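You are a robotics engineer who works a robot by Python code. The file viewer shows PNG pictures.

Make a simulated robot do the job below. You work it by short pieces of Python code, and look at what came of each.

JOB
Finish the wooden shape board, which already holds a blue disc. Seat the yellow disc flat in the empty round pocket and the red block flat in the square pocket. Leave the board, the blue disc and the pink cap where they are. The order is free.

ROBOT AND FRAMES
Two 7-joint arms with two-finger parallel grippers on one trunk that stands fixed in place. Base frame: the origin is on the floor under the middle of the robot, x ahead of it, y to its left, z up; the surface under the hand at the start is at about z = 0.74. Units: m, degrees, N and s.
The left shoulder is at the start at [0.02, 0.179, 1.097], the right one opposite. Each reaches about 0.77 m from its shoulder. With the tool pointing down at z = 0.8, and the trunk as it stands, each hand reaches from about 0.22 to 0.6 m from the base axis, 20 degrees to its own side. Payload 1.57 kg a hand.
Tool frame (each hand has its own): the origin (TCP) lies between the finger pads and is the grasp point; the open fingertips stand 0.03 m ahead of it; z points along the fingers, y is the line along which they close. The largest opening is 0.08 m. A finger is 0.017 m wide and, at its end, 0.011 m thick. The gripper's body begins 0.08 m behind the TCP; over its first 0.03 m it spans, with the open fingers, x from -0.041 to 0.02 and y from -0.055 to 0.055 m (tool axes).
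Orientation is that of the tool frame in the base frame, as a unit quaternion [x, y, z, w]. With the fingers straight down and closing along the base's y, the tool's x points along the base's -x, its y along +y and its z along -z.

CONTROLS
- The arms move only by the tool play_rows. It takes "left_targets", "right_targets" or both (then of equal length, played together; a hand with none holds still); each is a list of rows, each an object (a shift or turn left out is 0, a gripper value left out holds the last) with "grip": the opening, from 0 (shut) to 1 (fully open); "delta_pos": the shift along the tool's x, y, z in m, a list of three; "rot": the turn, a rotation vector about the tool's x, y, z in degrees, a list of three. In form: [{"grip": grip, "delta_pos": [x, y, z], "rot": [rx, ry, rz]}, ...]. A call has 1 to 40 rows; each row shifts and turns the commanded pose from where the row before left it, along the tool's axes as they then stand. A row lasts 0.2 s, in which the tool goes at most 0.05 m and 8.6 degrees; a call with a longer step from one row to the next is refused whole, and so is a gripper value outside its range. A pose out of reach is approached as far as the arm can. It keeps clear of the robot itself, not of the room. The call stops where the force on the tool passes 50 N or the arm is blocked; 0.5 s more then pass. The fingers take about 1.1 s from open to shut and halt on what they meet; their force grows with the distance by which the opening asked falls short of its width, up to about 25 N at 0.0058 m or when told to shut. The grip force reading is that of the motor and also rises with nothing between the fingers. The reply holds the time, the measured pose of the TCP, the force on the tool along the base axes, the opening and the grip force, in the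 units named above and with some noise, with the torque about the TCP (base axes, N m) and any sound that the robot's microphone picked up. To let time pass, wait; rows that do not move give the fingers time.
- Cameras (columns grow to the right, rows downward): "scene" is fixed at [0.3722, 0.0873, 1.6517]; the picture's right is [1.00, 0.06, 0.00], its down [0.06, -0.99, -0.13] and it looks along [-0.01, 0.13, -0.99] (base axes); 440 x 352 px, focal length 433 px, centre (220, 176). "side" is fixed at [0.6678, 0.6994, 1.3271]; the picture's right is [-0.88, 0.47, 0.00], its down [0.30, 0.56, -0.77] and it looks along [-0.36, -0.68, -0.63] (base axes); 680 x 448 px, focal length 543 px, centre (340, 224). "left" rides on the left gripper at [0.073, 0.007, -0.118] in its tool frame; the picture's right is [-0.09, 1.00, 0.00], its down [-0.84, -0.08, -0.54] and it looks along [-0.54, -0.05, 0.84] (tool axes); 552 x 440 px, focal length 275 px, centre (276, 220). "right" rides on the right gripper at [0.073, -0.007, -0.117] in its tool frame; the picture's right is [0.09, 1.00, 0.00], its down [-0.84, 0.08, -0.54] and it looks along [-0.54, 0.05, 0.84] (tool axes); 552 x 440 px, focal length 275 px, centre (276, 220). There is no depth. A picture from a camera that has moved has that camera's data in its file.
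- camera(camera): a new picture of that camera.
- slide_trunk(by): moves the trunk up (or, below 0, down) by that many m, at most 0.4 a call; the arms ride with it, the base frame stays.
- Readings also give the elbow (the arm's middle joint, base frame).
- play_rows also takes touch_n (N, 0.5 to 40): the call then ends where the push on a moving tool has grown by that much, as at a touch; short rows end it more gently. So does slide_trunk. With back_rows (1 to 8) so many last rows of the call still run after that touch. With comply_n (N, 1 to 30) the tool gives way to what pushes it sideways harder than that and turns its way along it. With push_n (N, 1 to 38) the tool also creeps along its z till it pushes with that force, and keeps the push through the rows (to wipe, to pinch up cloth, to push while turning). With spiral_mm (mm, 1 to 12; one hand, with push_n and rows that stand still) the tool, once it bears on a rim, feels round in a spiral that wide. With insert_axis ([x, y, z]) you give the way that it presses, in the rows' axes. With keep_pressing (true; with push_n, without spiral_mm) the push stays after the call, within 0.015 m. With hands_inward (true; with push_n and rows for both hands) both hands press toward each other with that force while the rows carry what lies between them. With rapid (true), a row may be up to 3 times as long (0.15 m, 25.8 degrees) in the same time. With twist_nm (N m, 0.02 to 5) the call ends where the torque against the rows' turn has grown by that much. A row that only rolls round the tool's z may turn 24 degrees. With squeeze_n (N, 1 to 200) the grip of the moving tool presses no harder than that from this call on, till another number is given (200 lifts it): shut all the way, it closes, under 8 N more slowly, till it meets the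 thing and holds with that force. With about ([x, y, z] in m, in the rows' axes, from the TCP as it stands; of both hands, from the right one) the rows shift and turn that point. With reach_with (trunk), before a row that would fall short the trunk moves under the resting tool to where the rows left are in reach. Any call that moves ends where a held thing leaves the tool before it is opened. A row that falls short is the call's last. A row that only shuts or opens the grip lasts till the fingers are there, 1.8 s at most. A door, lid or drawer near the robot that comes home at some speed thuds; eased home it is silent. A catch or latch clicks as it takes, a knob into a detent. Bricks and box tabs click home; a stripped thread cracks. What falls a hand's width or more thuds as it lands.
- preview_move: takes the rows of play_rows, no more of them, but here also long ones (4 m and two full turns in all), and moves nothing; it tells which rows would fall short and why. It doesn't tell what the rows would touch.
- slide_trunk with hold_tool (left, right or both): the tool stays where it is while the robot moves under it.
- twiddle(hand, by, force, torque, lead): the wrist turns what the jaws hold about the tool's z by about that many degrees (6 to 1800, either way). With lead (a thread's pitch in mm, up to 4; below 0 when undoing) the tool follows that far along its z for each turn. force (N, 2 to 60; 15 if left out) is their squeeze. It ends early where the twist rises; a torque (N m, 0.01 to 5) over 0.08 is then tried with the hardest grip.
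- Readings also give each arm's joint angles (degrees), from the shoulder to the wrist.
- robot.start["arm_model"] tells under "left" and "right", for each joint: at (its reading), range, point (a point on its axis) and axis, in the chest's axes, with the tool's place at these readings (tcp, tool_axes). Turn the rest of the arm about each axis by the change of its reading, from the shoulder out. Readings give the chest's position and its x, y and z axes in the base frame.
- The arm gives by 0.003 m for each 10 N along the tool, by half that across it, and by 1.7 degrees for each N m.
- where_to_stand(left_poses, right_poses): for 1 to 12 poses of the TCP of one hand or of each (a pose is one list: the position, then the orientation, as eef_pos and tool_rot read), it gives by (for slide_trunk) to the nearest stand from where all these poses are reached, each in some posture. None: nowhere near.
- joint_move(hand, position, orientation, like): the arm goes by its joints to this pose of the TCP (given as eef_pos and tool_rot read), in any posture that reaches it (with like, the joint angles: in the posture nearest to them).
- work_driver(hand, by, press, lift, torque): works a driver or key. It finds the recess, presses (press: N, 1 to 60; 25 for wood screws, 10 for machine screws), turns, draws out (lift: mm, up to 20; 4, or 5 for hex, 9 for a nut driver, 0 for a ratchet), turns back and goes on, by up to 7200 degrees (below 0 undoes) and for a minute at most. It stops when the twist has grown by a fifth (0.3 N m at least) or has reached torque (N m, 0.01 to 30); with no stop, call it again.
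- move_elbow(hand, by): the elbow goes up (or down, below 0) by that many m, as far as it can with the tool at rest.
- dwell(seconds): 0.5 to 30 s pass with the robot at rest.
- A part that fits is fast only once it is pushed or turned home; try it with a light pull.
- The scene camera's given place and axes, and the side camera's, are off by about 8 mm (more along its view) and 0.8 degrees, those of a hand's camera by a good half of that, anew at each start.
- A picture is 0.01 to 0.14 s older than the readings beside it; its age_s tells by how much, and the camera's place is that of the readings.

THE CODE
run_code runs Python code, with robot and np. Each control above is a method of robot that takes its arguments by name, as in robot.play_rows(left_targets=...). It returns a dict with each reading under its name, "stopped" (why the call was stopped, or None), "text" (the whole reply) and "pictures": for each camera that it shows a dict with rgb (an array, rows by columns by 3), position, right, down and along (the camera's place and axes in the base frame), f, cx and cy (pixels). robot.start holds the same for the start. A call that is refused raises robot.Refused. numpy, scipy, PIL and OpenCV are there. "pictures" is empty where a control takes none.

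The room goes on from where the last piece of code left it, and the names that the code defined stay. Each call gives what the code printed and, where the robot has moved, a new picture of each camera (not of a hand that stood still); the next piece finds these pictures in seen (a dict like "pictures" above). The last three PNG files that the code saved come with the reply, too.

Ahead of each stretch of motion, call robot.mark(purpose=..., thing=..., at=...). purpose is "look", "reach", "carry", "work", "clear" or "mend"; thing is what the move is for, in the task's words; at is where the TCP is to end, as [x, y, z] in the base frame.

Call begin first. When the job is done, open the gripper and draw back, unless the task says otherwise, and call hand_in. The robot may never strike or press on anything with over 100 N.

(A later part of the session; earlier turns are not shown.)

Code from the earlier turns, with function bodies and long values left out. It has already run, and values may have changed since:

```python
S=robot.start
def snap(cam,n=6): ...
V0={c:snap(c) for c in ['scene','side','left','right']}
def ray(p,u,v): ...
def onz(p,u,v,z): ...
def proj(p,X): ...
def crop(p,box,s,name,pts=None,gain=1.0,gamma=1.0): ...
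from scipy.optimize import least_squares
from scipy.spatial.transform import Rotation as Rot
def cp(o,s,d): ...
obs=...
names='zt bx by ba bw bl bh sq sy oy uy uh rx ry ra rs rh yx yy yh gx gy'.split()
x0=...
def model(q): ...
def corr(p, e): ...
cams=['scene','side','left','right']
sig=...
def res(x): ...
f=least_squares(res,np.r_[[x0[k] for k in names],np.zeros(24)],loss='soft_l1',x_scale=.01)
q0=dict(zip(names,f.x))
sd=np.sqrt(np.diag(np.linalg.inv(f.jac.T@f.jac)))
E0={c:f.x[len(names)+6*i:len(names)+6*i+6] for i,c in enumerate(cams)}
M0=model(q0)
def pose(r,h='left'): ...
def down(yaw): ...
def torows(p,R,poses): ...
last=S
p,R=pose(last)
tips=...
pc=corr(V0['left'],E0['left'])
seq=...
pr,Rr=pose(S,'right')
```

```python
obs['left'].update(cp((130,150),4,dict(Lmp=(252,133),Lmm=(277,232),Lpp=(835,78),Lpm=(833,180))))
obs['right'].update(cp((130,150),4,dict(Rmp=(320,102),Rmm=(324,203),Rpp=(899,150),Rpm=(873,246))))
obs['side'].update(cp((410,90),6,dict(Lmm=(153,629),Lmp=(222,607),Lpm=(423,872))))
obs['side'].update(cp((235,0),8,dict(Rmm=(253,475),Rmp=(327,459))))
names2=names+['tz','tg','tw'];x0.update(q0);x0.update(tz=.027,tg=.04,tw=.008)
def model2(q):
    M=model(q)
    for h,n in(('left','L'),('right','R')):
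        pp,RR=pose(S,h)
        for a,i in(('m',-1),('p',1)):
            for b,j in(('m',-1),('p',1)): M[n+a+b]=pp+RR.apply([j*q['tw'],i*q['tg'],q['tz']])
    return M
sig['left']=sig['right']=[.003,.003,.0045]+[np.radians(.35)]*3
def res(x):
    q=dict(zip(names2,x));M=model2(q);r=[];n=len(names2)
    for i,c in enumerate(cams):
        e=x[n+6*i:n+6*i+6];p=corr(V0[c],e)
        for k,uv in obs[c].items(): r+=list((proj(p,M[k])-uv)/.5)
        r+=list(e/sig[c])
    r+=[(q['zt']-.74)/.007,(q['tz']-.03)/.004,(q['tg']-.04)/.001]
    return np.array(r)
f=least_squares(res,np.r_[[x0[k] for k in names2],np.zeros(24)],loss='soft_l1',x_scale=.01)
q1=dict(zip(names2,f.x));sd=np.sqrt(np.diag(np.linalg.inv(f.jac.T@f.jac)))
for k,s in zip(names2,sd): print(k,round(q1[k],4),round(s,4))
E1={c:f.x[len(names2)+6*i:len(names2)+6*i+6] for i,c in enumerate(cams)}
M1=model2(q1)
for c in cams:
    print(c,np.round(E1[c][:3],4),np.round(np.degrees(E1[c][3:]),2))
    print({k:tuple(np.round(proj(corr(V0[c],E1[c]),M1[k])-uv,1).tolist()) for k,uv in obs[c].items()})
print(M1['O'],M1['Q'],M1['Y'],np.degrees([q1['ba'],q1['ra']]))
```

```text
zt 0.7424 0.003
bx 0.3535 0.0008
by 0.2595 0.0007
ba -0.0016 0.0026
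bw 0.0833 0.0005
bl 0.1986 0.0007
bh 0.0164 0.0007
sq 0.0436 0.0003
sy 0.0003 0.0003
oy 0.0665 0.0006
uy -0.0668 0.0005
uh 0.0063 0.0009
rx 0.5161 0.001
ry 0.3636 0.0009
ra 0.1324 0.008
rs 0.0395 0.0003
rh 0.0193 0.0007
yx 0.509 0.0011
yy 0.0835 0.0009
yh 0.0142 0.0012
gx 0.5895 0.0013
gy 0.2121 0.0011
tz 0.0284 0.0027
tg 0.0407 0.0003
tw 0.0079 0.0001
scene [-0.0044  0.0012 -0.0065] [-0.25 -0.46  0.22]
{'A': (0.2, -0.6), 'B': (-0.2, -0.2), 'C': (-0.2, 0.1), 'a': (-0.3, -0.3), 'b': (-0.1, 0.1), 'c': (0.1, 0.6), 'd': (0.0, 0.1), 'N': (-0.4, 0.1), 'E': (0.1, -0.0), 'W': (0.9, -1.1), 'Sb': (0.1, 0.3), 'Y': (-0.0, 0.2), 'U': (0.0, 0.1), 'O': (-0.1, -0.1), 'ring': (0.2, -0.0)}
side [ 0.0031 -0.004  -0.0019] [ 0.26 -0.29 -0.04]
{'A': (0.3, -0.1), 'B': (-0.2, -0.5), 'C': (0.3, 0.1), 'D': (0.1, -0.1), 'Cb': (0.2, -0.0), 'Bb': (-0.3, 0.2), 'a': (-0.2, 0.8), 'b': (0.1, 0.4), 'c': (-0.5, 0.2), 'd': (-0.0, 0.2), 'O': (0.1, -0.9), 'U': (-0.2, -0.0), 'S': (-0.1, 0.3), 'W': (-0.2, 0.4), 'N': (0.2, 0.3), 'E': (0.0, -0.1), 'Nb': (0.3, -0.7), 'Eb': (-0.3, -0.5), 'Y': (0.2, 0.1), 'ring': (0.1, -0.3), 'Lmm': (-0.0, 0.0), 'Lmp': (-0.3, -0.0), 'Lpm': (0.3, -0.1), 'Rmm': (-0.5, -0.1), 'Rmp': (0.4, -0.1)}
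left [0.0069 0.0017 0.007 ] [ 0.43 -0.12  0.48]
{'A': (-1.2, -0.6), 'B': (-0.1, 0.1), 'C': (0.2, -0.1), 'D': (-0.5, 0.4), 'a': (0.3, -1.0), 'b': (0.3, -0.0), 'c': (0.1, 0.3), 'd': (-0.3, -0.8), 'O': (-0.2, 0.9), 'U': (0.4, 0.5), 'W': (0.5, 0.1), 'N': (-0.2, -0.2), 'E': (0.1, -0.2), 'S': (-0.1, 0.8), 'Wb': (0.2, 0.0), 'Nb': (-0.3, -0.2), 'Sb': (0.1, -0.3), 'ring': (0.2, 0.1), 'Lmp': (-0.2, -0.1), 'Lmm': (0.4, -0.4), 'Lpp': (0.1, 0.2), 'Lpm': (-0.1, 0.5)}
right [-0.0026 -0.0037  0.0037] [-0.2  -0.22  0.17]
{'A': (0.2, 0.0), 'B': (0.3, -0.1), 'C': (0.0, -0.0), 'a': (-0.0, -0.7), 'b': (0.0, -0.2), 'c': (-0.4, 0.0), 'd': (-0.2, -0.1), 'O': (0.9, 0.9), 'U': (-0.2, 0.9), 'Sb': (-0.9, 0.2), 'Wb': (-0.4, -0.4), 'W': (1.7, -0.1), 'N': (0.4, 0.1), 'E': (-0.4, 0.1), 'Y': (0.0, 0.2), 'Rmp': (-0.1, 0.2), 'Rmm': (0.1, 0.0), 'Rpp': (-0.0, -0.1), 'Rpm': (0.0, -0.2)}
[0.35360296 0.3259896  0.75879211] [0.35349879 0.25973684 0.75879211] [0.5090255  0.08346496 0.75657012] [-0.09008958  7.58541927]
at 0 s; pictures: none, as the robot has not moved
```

```python
from scipy.spatial.transform import Slerp
def curve(ctrl,R0,R1,n,g0=None,g1=None,rspan=(0,1),gspan=(0,1)):
    ctrl=np.array(ctrl,float);t=np.linspace(0,1,400)
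    c=np.repeat(ctrl[None],400,0)
    while c.shape[1]>1: c=c[:,:-1]*(1-t)[:,None,None]+c[:,1:]*t[:,None,None]
    c=c[:,0];L=np.r_[0,np.cumsum(np.linalg.norm(np.diff(c,axis=0),axis=1))];L/=L[-1]
    sl=Slerp([0,1],Rot.concatenate([R0,R1]));out=[]
    for i in range(1,n+1):
        u=i/n;s=.3*u+.7*(.5-.5*np.cos(np.pi*u))
        fr=lambda sp:float(np.clip((s-sp[0])/(sp[1]-sp[0]),0,1))
        out.append((np.array([np.interp(s,L,c[:,k]) for k in range(3)]),sl(fr(rspan)),None if g1 is None else g0+(g1-g0)*fr(gspan)))
    return out
def show(r,h='left'):
    p,R=pose(r,h);e=(R*down(0).inv()).as_rotvec(degrees=True)
    print('t',r['time'],'stop',r['stopped'],'p',p,'rot',np.round(e,2),'F',r[h+'_force'],'T',r[h+'_torque'],'w',r[h+'_grip_width'],r[h+'_gripper_force'],'J',r[h+'_joint angles'])
def play(poses,frm=None,**kw):
    global last,cmd
    p,R=frm if frm is not None else pose(last)
    last=robot.play_rows(left_targets=torows(p,R,poses),**kw);cmd=(np.array(poses[-1][0],float),poses[-1][1]);show(last);return last
p,R=pose(last)
tgt=[.516,.3636,.827]
robot.mark(purpose='reach',thing='red block',at=[.516,.3636,.783])
play(curve([p,[.516,.3636,.93],tgt],R,down(-37.4),10,1,.75))
print(last['text'])
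V1={c:snap(c) for c in ['left','side','scene']};r1=last
```

```text
t 2.5 stop None p [0.5162 0.3625 0.8256] rot [ -0.35   0.23 -37.2 ] F [-0.2, -0.5, -0.8] T [0.02, -0.03, -0.01] w 0.06 0.1 J [72.3, 42.0, -65.9, 48.8, 72.5, -90.4, -33.2]
time: 2.5
left_eef_pos: [0.5162, 0.3625, 0.8256]
left_tool_rot: [0.319, 0.948, -0.003, -0.002]
left_force: [-0.2, -0.5, -0.8]
left_torque: [0.02, -0.03, -0.01]
left_grip_width: 0.06
left_gripper_force: 0.1
left_joint angles: [72.3, 42.0, -65.9, 48.8, 72.5, -90.4, -33.2]
left_elbow: [0.2459, 0.358, 1.0412]
right_eef_pos: [0.3989, 0.0176, 1.0497]
right_tool_rot: [0.0, 1.0, 0.0, 0.0]
right_force: [0.2, -0.1, -0.5]
right_torque: [-0.01, 0.02, -0.03]
right_grip_width: 0.08
right_gripper_force: 0.1
right_joint angles: [98.5, 11.8, -70.1, 83.3, -83.8, 112.3, -105.8]
right_elbow: [0.3081, -0.2114, 1.1555]
left joints allow a turn about the tool's z of: [140.0, -210.0]
trunk travel left (down, up): [-0.15, 0.42]
chest position: [0.0003, -0.0008, 1.1038]
chest axes: [[1.0, 0.0, 0.0], [0.0, 1.0, 0.0001], [0.0, -0.0001, 1.0]]
at 2 s; pictures: scene, left, side
```

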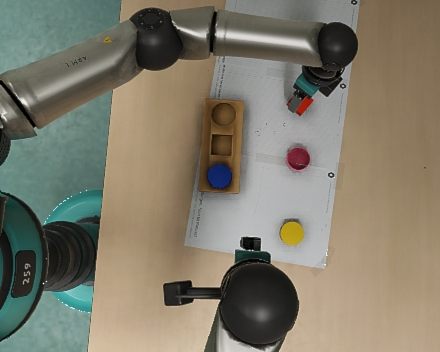

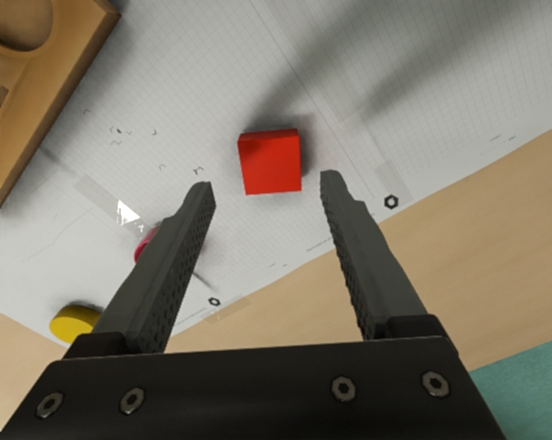

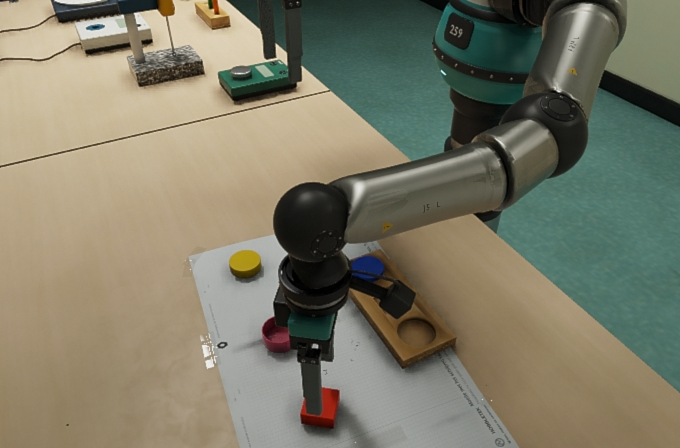

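```python
crop(V1['left'],(180,115,360,225),6,'a.png',gamma=.8)
crop(V1['left'],(0,0,420,320),3,'b.png',gamma=.8)
crop(V1['side'],(290,370,350,440),14,'c.png',gamma=.7)
pc=corr(V1['left'],E1['left'])
for k in ['W','N','E','S','Wb','Nb','ring','C','Cb']: print(k,np.round((proj(pc,M1[k])-[180,115])*6),np.round(proj(pc,M1[k])*3))
```

```text
W [315. 140.] [697. 415.]
N [684. 105.] [882. 397.]
E [705. 442.] [892. 566.]
S [374. 470.] [727. 580.]
Wb [337.  93.] [709. 392.]
Nb [675.  60.] [878. 375.]
ring [ 188. 1120.] [634. 905.]
C [-487. -651.] [296.  20.]
Cb [-393. -630.] [344.  30.]
at 2 s; pictures: a.png, b.png, c.png
```

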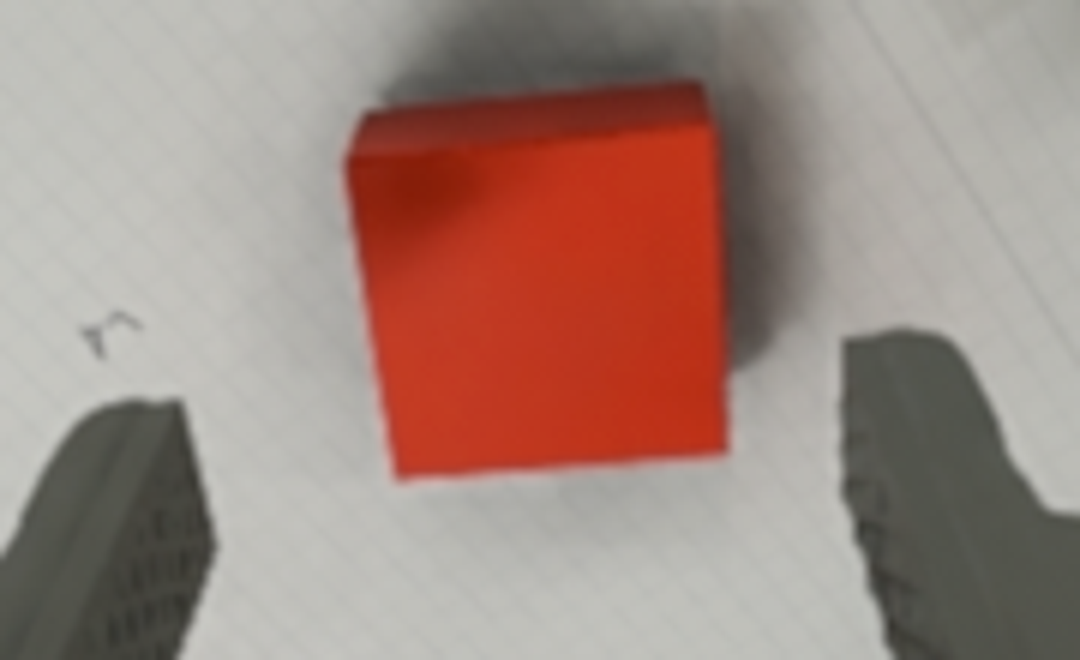

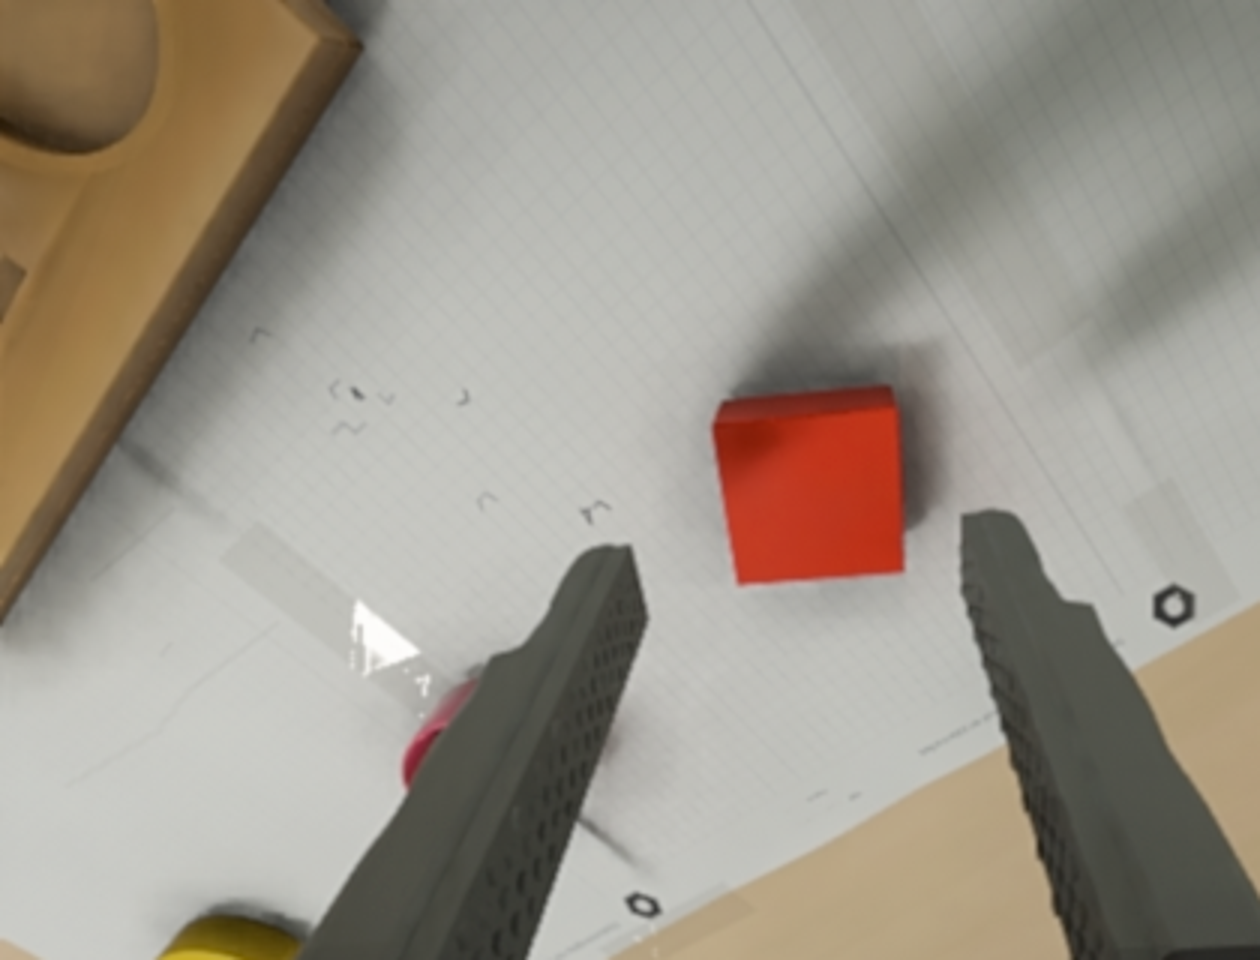

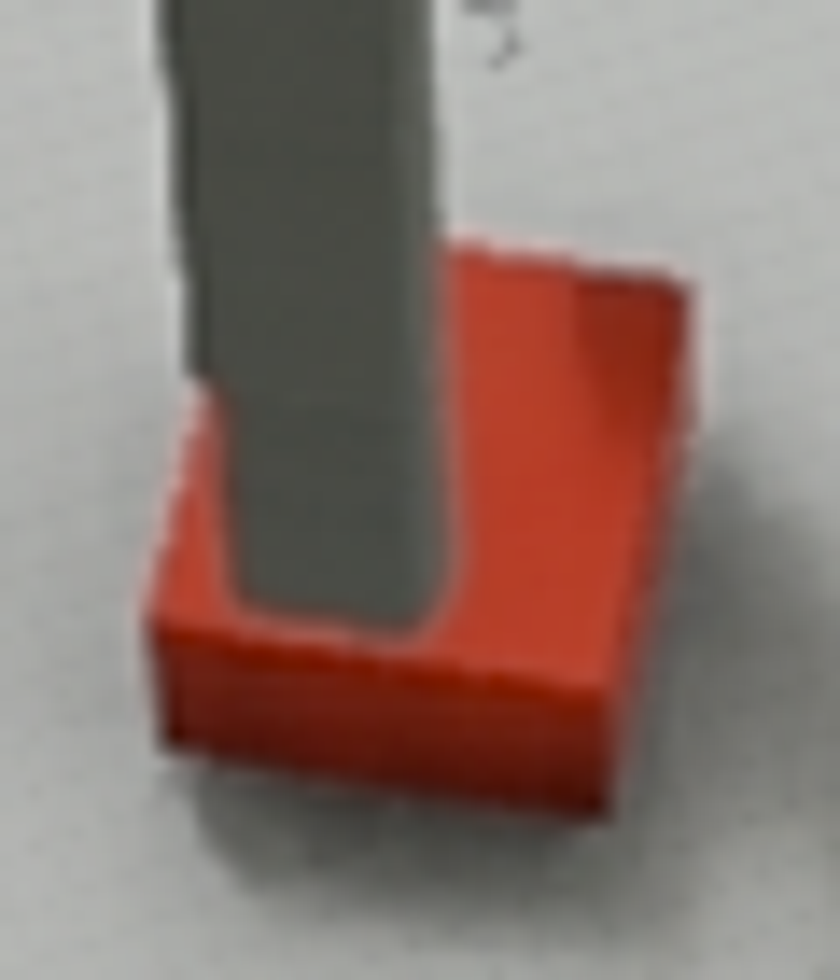

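```python
views=[(c,V0[c],obs[c]) for c in cams]
o1={**cp((180,115),6,dict(W=(346,157),N=(716,123),E=(729,455),S=(395,481),Wb=(366,112),Nb=(701,78),Kmp=(183,399),Kmm=(218,547),Kpp=(841,341),Kpm=(841,492))),**cp((0,0),3,dict(C=(318,37),Cb=(363,46),ring=(643,905),ring2=(1173,605)))}
obs['left'].update(cp((90,80),4,dict(ring2=(943,779))))
obs['scene'].update(ring2=(343.2,85.8))
views.append(('left',V1['left'],o1))
names3=names2+['hx','hy'];x0.update(q1);x0.update(hx=.6,hy=.4)
fing={'K':r1}
def model3(q):
    M=model2(q);M['ring2']=np.array([q['hx'],q['hy'],q['zt']])
    for n,r in fing.items():
        pp,RR=toolpose(r['V']) if 'V' in r else pose(r)
        for a,i in(('m',-1),('p',1)):
            for b,j in(('m',-1),('p',1)): M[n+a+b]=pp+RR.apply([j*q['tw'],i*(q['tg']-.04+r['left_grip_width']/2),q['tz']])
    return M
def camR(p): 
    U,_,Vt=np.linalg.svd(np.stack([p['right'],p['down'],p['along']],1));return Rot.from_matrix(U@Vt)
pS,RS=pose(S);RS=Rot.from_quat(S['left_tool_rot'])
Rtc=RS.inv()*camR(V0['left']);ptc=RS.inv().apply(V0['left']['position']-pS)
print(ptc,Rtc.as_matrix().T)
def toolpose(v):
    R=camR(v)*Rtc.inv();return v['position']-R.apply(ptc),R
print(toolpose(V1['left'])[0],pose(r1)[0],(toolpose(V1['left'])[1]*down(0).inv()).as_rotvec(degrees=True))
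fing['K']=dict(r1,V=V1['left'])
def solve(extra=lambda q:[],verbose=True):
    n=len(names3)
    def res(x):
        q=dict(zip(names3,x));M=model3(q);r=[]
        E={c:x[n+6*i:n+6*i+6] for i,c in enumerate(cams)}
        for c,v,o in views:
            p=corr(v,E[c])
            for k,uv in o.items(): r+=list((proj(p,M[k])-uv)/.5)
        for c in cams: r+=list(E[c]/sig[c])
        r+=[(q['zt']-.74)/.007,(q['tz']-.03)/.003,(q['tg']-.04)/.001]+extra(q)
        return np.array(r)
    f=least_squares(res,np.r_[[x0[k] for k in names3],np.zeros(24)],loss='soft_l1',x_scale=.01)
    q=dict(zip(names3,f.x));sd=np.sqrt(np.diag(np.linalg.inv(f.jac.T@f.jac)))
    E={c:f.x[n+6*i:n+6*i+6] for i,c in enumerate(cams)};M=model3(q)
    print({k:(round(float(q[k]),4),round(float(s),4)) for k,s in zip(names3,sd)})
    for c in cams: print(c,np.round(E[c][:3],4),np.round(np.degrees(E[c][3:]),2))
    if verbose:
        for c,v,o in views: print(c,{k:tuple(np.round(proj(corr(v,E[c]),M[k])-uv,1).tolist()) for k,uv in o.items()})
    print(M['O'],M['Q'],M['Y'],np.degrees([q['ba'],q['ra']]))
    return q,E,M
q2,E2,M2=solve()
```

```text
[ 0.0740749   0.00545163 -0.11814837] [[-8.95235149e-02  9.95984520e-01  6.12699308e-04]
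 [-8.37370735e-01 -7.49335040e-02 -5.41475043e-01]
 [-5.39254849e-01 -4.89878055e-02  8.40716601e-01]]
[0.51758556 0.3636578  0.8255267 ] [0.5162 0.3625 0.8256] [ -0.21656884   0.11335988 -37.27383991]
{'zt': (0.7404, 0.0024), 'bx': (0.3554, 0.0004), 'by': (0.2598, 0.0004), 'ba': (-0.0047, 0.0025), 'bw': (0.0842, 0.0004), 'bl': (0.1996, 0.0005), 'bh': (0.016, 0.0005), 'sq': (0.0439, 0.0003), 'sy': (0.0002, 0.0003), 'oy': (0.0669, 0.0006), 'uy': (-0.0671, 0.0006), 'uh': (0.0062, 0.001), 'rx': (0.5197, 0.0003), 'ry': (0.3644, 0.0004), 'ra': (0.125, 0.0055), 'rs': (0.0399, 0.0002), 'rh': (0.0196, 0.0006), 'yx': (0.5118, 0.0008), 'yy': (0.0825, 0.0008), 'yh': (0.0143, 0.0012), 'gx': (0.5936, 0.0006), 'gy': (0.2113, 0.0008), 'tz': (0.0294, 0.0022), 'tg': (0.0411, 0.0002), 'tw': (0.0081, 0.0001), 'hx': (0.6145, 0.0007), 'hy': (0.4106, 0.0005)}
scene [-0.0051  0.0013 -0.0113] [-0.28 -0.3   0.34]
side [ 0.0015 -0.0075 -0.007 ] [-0.11 -0.28  0.22]
left [0.0063 0.0003 0.0056] [0.03 0.09 0.65]
right [-0.0018 -0.0051  0.0026] [-0.6  -0.52  0.2 ]
scene {'A': (0.1, -0.7), 'B': (-0.2, -0.3), 'C': (-0.2, 0.3), 'a': (-0.3, -0.2), 'b': (-0.2, 0.2), 'c': (0.0, 0.7), 'd': (0.0, 0.2), 'N': (-0.3, 0.0), 'E': (0.2, 0.0), 'W': (1.0, -1.2), 'Sb': (0.1, 0.2), 'Y': (-0.0, -0.0), 'U': (0.0, 0.1), 'O': (-0.1, 0.0), 'ring': (0.3, 0.1), 'ring2': (-0.0, -0.0)}
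side {'A': (0.5, -0.4), 'B': (-0.2, -0.6), 'C': (0.0, 0.1), 'D': (-0.1, -0.3), 'Cb': (-0.0, -0.4), 'Bb': (-0.3, -0.2), 'a': (-0.3, 0.6), 'b': (0.1, 0.3), 'c': (-0.6, 0.1), 'd': (-0.1, 0.0), 'O': (-0.0, -1.0), 'U': (-0.1, -0.1), 'S': (-0.0, 0.5), 'W': (-0.1, 0.7), 'N': (0.1, 0.7), 'E': (-0.1, 0.3), 'Nb': (0.2, -0.3), 'Eb': (-0.3, -0.2), 'Y': (0.2, 0.0), 'ring': (-0.0, -0.1), 'Lmm': (0.1, -0.2), 'Lmp': (-0.1, -0.3), 'Lpm': (0.6, -0.1), 'Rmm': (0.1, 0.4), 'Rmp': (1.0, 0.3)}
left {'A': (-0.8, -0.4), 'B': (0.4, 0.2), 'C': (-0.0, 0.3), 'D': (-0.5, 1.0), 'a': (0.6, -0.6), 'b': (0.6, 0.2), 'c': (0.3, 0.6), 'd': (-0.1, -0.3), 'O': (-0.1, 1.4), 'U': (0.9, 0.8), 'W': (0.6, 0.2), 'N': (-0.3, -0.1), 'E': (-0.1, -0.3), 'S': (-0.2, 0.7), 'Wb': (0.2, 0.0), 'Nb': (-0.5, -0.2), 'Sb': (-0.0, -0.5), 'ring': (0.1, -0.1), 'Lmp': (-0.1, 0.1), 'Lmm': (0.7, -0.2), 'Lpp': (-0.2, 0.1), 'Lpm': (-0.3, 0.4), 'ring2': (-0.1, -0.3)}
right {'A': (0.2, -0.3), 'B': (0.1, -0.2), 'C': (-0.0, 0.0), 'a': (-0.1, -0.8), 'b': (-0.1, -0.3), 'c': (-0.5, -0.1), 'd': (-0.1, -0.2), 'O': (1.0, 0.8), 'U': (-0.3, 0.8), 'Sb': (-0.9, 0.2), 'Wb': (-0.1, -0.3), 'W': (1.9, 0.1), 'N': (0.6, 0.5), 'E': (-0.5, 0.3), 'Y': (-0.1, 0.2), 'Rmp': (-0.0, 0.3), 'Rmm': (0.3, 0.1), 'Rpp': (-0.1, -0.2), 'Rpm': (-0.0, -0.3)}
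left {'W': (-0.0, -0.0), 'N': (-0.6, 0.2), 'E': (-0.4, 0.1), 'S': (0.7, 0.1), 'Wb': (-0.2, -0.8), 'Nb': (-0.1, -0.2), 'Kmp': (-0.3, 0.3), 'Kmm': (0.0, 0.2), 'Kpp': (0.3, -0.5), 'Kpm': (0.6, -0.1), 'C': (0.4, -0.1), 'Cb': (-0.4, -0.5), 'ring': (-0.0, -0.1), 'ring2': (0.1, 0.1)}
[0.35570921 0.32672893 0.75635613] [0.35539695 0.26003259 0.75635613] [0.51179604 0.08248015 0.75465836] [-0.26824877  7.15965583]
at 2 s; pictures: none, as the robot has not moved
```

```python
rs=[robot.camera(camera='left') for _ in range(12)]
print(rs[0].keys());print(rs[0]['text'])
for r in rs: print(r.get('left_eef_pos'),r.get('left_tool_rot'),r['pictures']['left']['position'],r['pictures']['left']['along'])
```

```text
dict_keys(['stopped', 'text', 'taken', 'pictures'])
taken
None None [0.4623 0.4132 0.9437] [ 0.3969 -0.368  -0.8408]
None None [0.4623 0.4132 0.9437] [ 0.3969 -0.368  -0.8408]
None None [0.4623 0.4132 0.9437] [ 0.3969 -0.368  -0.8408]
None None [0.4623 0.4132 0.9437] [ 0.3969 -0.368  -0.8408]
None None [0.4623 0.4132 0.9437] [ 0.3969 -0.368  -0.8408]
None None [0.4623 0.4132 0.9437] [ 0.3969 -0.368  -0.8408]
None None [0.4623 0.4132 0.9437] [ 0.3969 -0.368  -0.8408]
None None [0.4623 0.4132 0.9437] [ 0.3969 -0.368  -0.8408]
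None None [0.4623 0.4132 0.9437] [ 0.3969 -0.368  -0.8408]
None None [0.4623 0.4132 0.9437] [ 0.3969 -0.368  -0.8408]
None None [0.4623 0.4132 0.9437] [ 0.3969 -0.368  -0.8408]
None None [0.4623 0.4132 0.9437] [ 0.3969 -0.368  -0.8408]
at 2 s; pictures: none, as the robot has not moved
```

```python
ptc=np.array([.073,.007,-.1175])
Rn=np.array([[-.09,.996,0],[-.8375,-.076,-.541],[-.5388,-.05,.841]]).T
print((Rot.from_matrix(Rn)*Rtc.inv()).as_rotvec(degrees=True))
print(toolpose(V0['left'])[0],pose(S)[0],toolpose(V1['left'])[0],pose(r1)[0])
fing={'K':dict(r1,V=V1['left']),'L':dict(S,V=V0['left'])}
q2,E2,M2=solve(verbose=False)
tp,tR=toolpose(V1['left'])
print('block top in tool',tR.inv().apply(np.array([q2['rx'],q2['ry'],q2['zt']+q2['rh']])-tp))
```

```text
[-0.01105843  0.02714028  0.05512997]
[0.32352071 0.34095378 0.99164622] [0.3246 0.3425 0.991 ] [0.51579444 0.36307856 0.82618219] [0.5162 0.3625 0.8256]
{'zt': (0.741, 0.0024), 'bx': (0.3541, 0.0004), 'by': (0.2593, 0.0004), 'ba': (-0.0027, 0.0024), 'bw': (0.0841, 0.0004), 'bl': (0.1991, 0.0005), 'bh': (0.0162, 0.0005), 'sq': (0.0438, 0.0003), 'sy': (0.0002, 0.0003), 'oy': (0.0667, 0.0006), 'uy': (-0.067, 0.0006), 'uh': (0.0062, 0.001), 'rx': (0.518, 0.0003), 'ry': (0.364, 0.0004), 'ra': (0.1267, 0.0055), 'rs': (0.0398, 0.0002), 'rh': (0.0196, 0.0006), 'yx': (0.5106, 0.0008), 'yy': (0.0826, 0.0008), 'yh': (0.0139, 0.0012), 'gx': (0.5919, 0.0006), 'gy': (0.2115, 0.0008), 'tz': (0.0294, 0.0022), 'tg': (0.0411, 0.0002), 'tw': (0.008, 0.0001), 'hx': (0.6127, 0.0007), 'hy': (0.4103, 0.0005)}
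scene [-0.0061  0.0014 -0.0102] [-0.28 -0.31  0.24]
side [ 0.0016 -0.0093 -0.0052] [-0.17 -0.25  0.02]
left [0.004  0.0001 0.0048] [0.12 0.32 0.62]
right [-0.002  -0.0047  0.0027] [-0.44 -0.43  0.14]
[0.35431682 0.32598172 0.75728198] [0.3541401  0.25947903 0.75728198] [0.51062324 0.08263813 0.75494655] [-0.15224674  7.25705159]
block top in tool [-0.00122156  0.00228962  0.06548817]
at 2 s; pictures: none, as the robot has not moved
```

```python
robot.mark(purpose='reach',thing='red block',at=[.518,.364,.782])
tgt=np.array([.5182,.3644,.782])
ps=curve([cmd[0],[tgt[0],tgt[1],.81],tgt],cmd[1],down(-37.7),5)
ps+=[(tgt,down(-37.7),None),(tgt,down(-37.7),0.0)]
play(ps,frm=cmd)
V2={c:snap(c) for c in ['left','side']};r2=last
print(toolpose(V2['left'])[0])
crop(V2['left'],(170,120,370,280),5,'a.png',gamma=.8)
crop(V2['side'],(290,370,350,440),14,'c.png',gamma=.7)
```

```text
t 5.0 stop None p [0.5181 0.3623 0.7816] rot [ -0.23   0.12 -37.67] F [0.2, -0.2, -0.6] T [-0.01, -0.01, 0.01] w 0.0399 24.8 J [68.6, 38.8, -65.8, 42.3, 71.4, -84.9, -36.7]
[0.51692045 0.36381314 0.78192381]
at 5 s; pictures: scene, left, side, a.png, c.png
```

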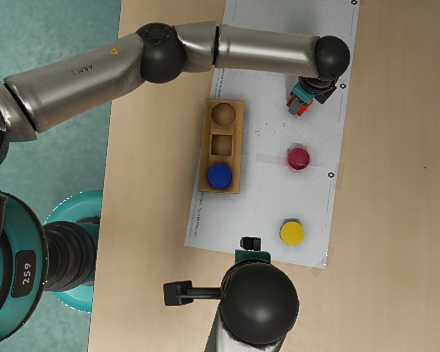

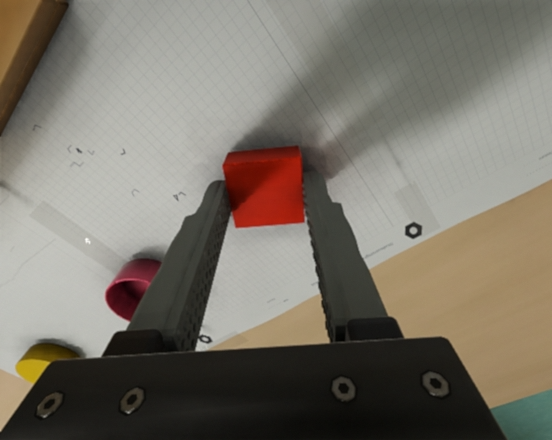

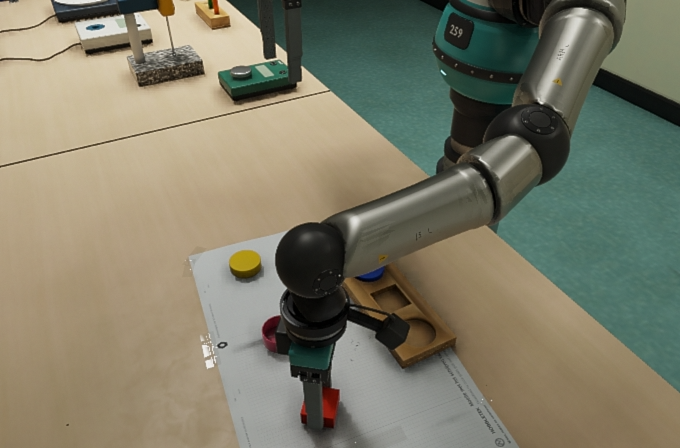

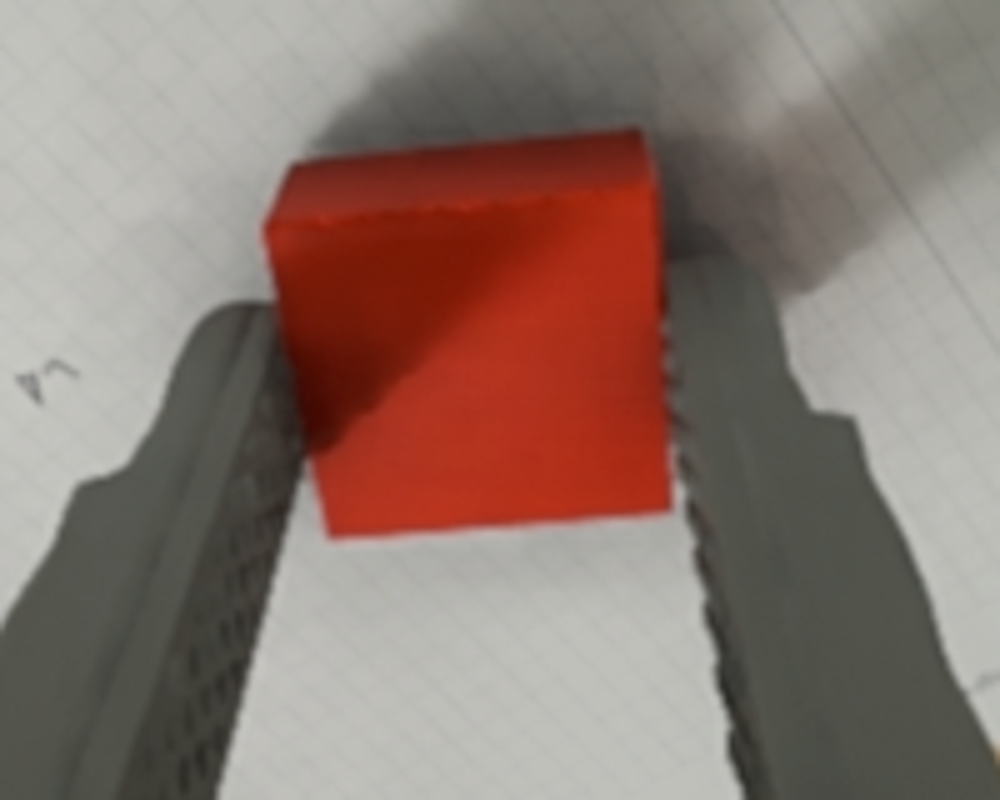

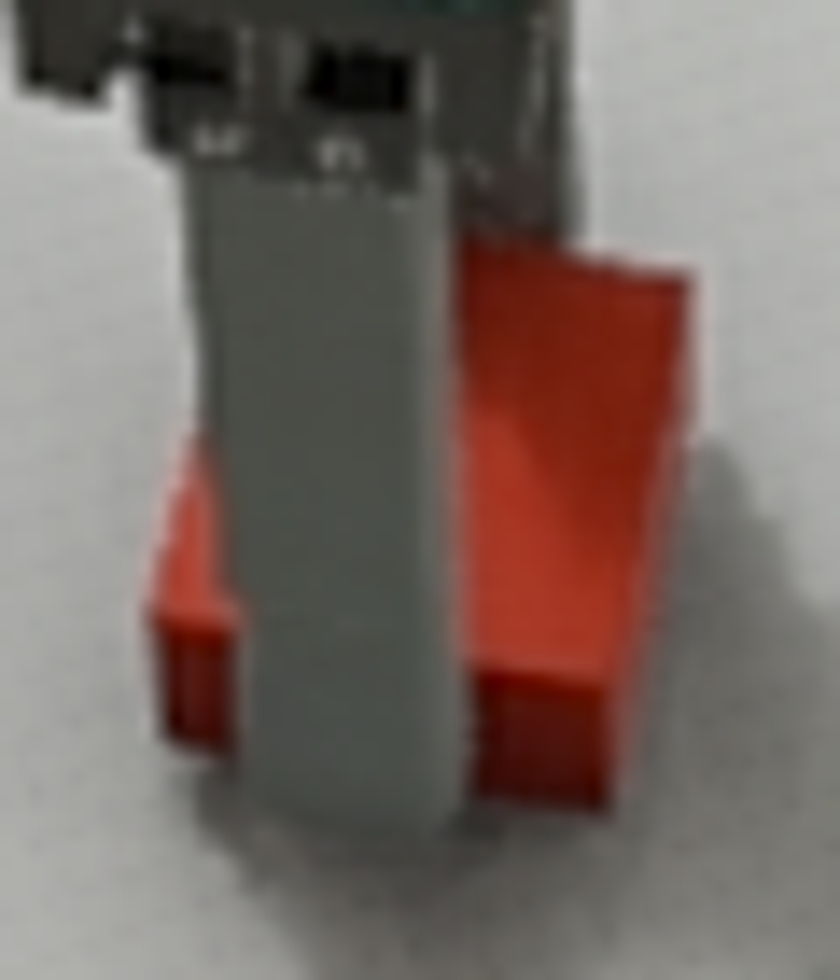

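```python
def intool(v,E):
    pc=corr(v,E);tp,tR=toolpose(v)
    return dict(pc,position=tR.inv().apply(pc['position']-tp),right=tR.inv().apply(pc['right']),down=tR.inv().apply(pc['down']),along=tR.inv().apply(pc['along']))
ct=intool(V2['left'],E2['left'])
ob=cp((170,120),5,dict(W=(265,228),N=(659,184),E=(672,510),S=(329,540),Wb=(292,163),Nb=(641,127)))
def blk(x):
    s=q2['rs']/2;R=Rot.from_euler('z',x[3]);c=np.array(x[:3])
    return {k:c+R.apply(v) for k,v in dict(W=(s,-s,0),N=(s,s,0),E=(-s,s,0),S=(-s,-s,0),Wb=(s,-s,x[4]),Nb=(s,s,x[4])).items()}
f=least_squares(lambda x:np.concatenate([proj(ct,blk(x)[k])-uv for k,uv in ob.items()]),[0,0,.02,0,.02])
print(f.x,np.degrees(f.x[3]),np.round(f.fun,2));bt=f.x
yaw=np.degrees(q2['ba']+bt[3])
Rq=down(yaw);tgt=np.r_[(M2['Q']-Rq.apply([bt[0],bt[1],0]))[:2],.815]
print(yaw,tgt)
robot.mark(purpose='carry',thing='red block',at=[tgt[0],tgt[1],.79])
p0=cmd[0]
ps=curve([p0,p0+[0,0,.085],tgt+[0,0,.05],tgt],cmd[1],Rq,12,rspan=(.1,.9))
play(ps,frm=cmd)
V3={c:snap(c) for c in ['left','side','scene']};r3=last
print(toolpose(V3['left'])[0])
crop(V3['left'],(60,50,480,290),3,'a.png',gamma=.7)
crop(V3['side'],(325,240,470,375),8,'c.png',gamma=.7)
```

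```text
[ 0.00069128  0.00016847  0.0205946  -0.00134547  0.01860731] -0.07708970768044657 [ 0.22 -1.06 -0.76  0.18 -0.07  0.61  0.95  0.47 -0.22 -0.17 -0.02  0.09]
-0.2293364456996344 [0.35483071 0.25930779 0.815     ]
t 7.8 stop stopped in row 12 (left hand): the held thing left the tool; the commanded pose is now the measured one p [0.3596 0.2608 0.8263] rot [0.23 0.   0.23] F [-0.2, -0.9, -0.2] T [0.01, -0.03, 0.01] w 0.0001 19.4 J [55.5, 64.2, -59.9, 113.7, 76.1, -94.4, 45.3]
[0.36098864 0.26101853 0.82818216]
at 8 s; pictures: scene, left, side, a.png, c.png
```

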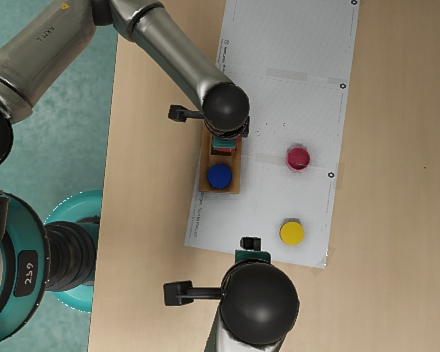

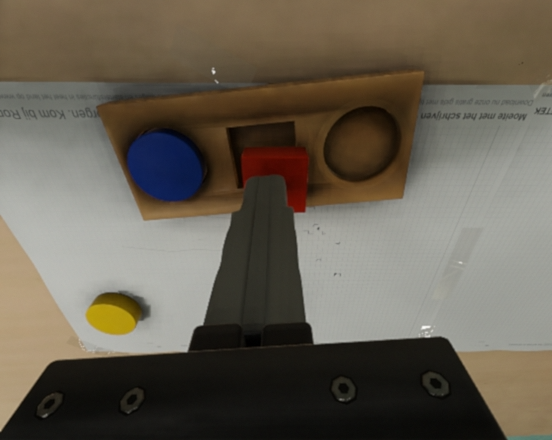

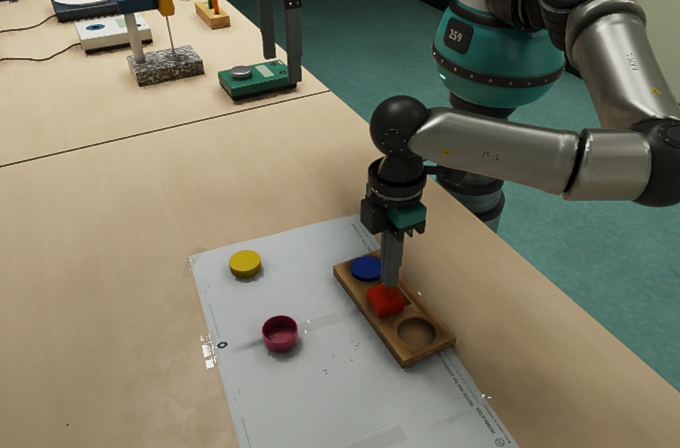

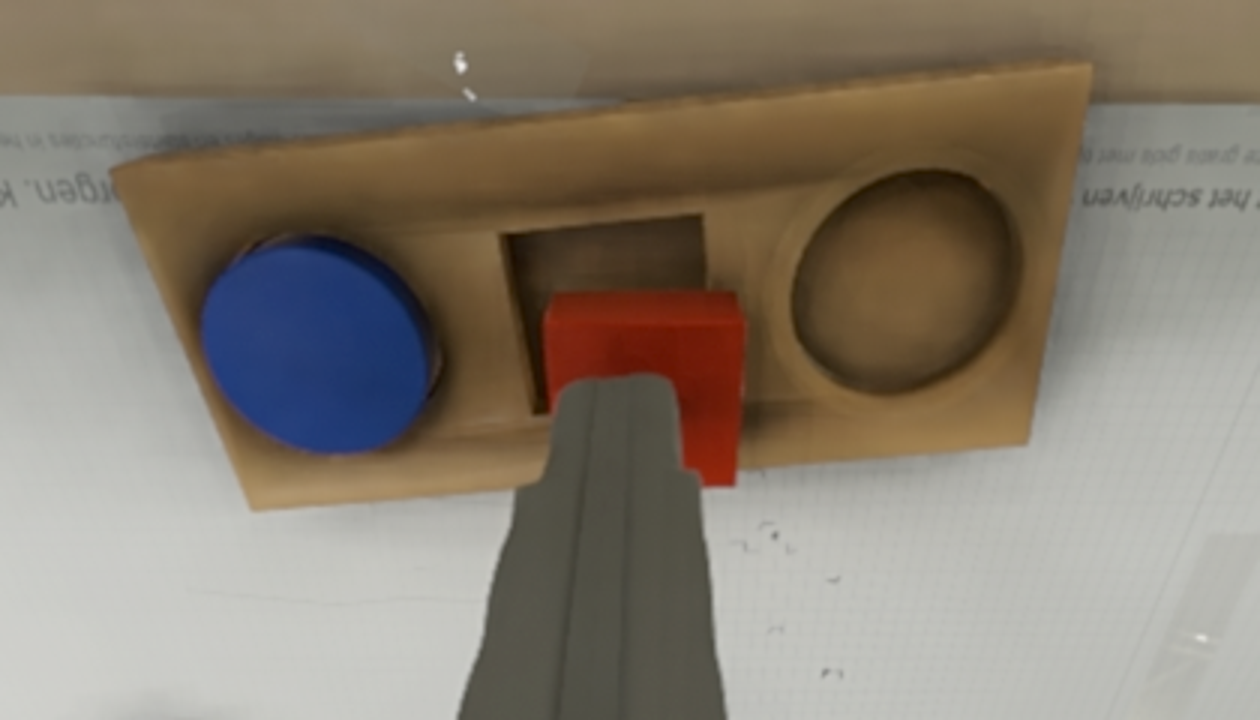

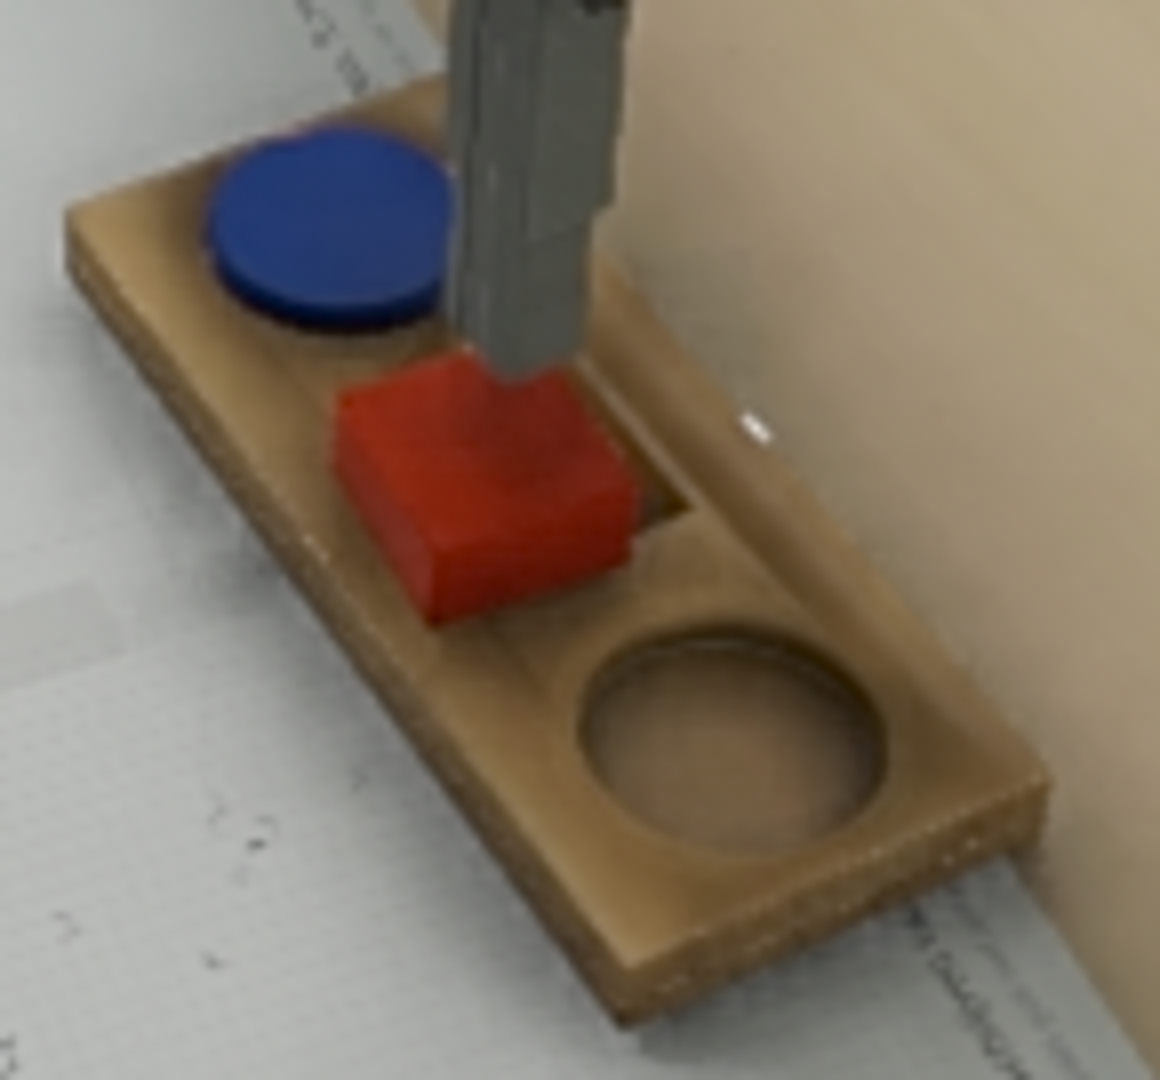

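```python
print(last['text'])
crop(V3['left'],(210,105,330,225),9,'a.png',gamma=.6)
crop(V3['left'],(305,60,435,210),7,'b.png',gamma=.6)
crop(V3['left'],(75,280,165,345),10,'c.png',gamma=.8)
```

```text
time: 7.8
left_eef_pos: [0.3596, 0.2608, 0.8263]
left_tool_rot: [-0.002, 1.0, 0.002, 0.0]
left_force: [-0.2, -0.9, -0.2]
left_torque: [0.01, -0.03, 0.01]
left_grip_width: 0.0001
left_gripper_force: 19.4
left_joint angles: [55.5, 64.2, -59.9, 113.7, 76.1, -94.4, 45.3]
left_elbow: [0.1498, 0.4308, 1.0225]
right_eef_pos: [0.3989, 0.0177, 1.0497]
right_tool_rot: [0.0, 1.0, 0.0, 0.0]
right_force: [1.0, 0.0, -0.1]
right_torque: [0.03, -0.01, 0.04]
right_grip_width: 0.08
right_gripper_force: 0.1
right_joint angles: [99.3, 11.5, -69.7, 82.4, -83.3, 113.0, -106.1]
right_elbow: [0.3056, -0.2085, 1.1516]
left joints allow a turn about the tool's z of: [220.0, -130.0]
trunk travel left (down, up): [-0.149, 0.421]
chest position: [-0.0, 0.0004, 1.0955]
chest axes: [[1.0, 0.0, 0.0], [0.0, 1.0, 0.0], [0.0, 0.0, 1.0]]
stopped in row 12 (left hand): the held thing left the tool; the commanded pose is now the measured one
at 8 s; pictures: a.png, b.png, c.png
```

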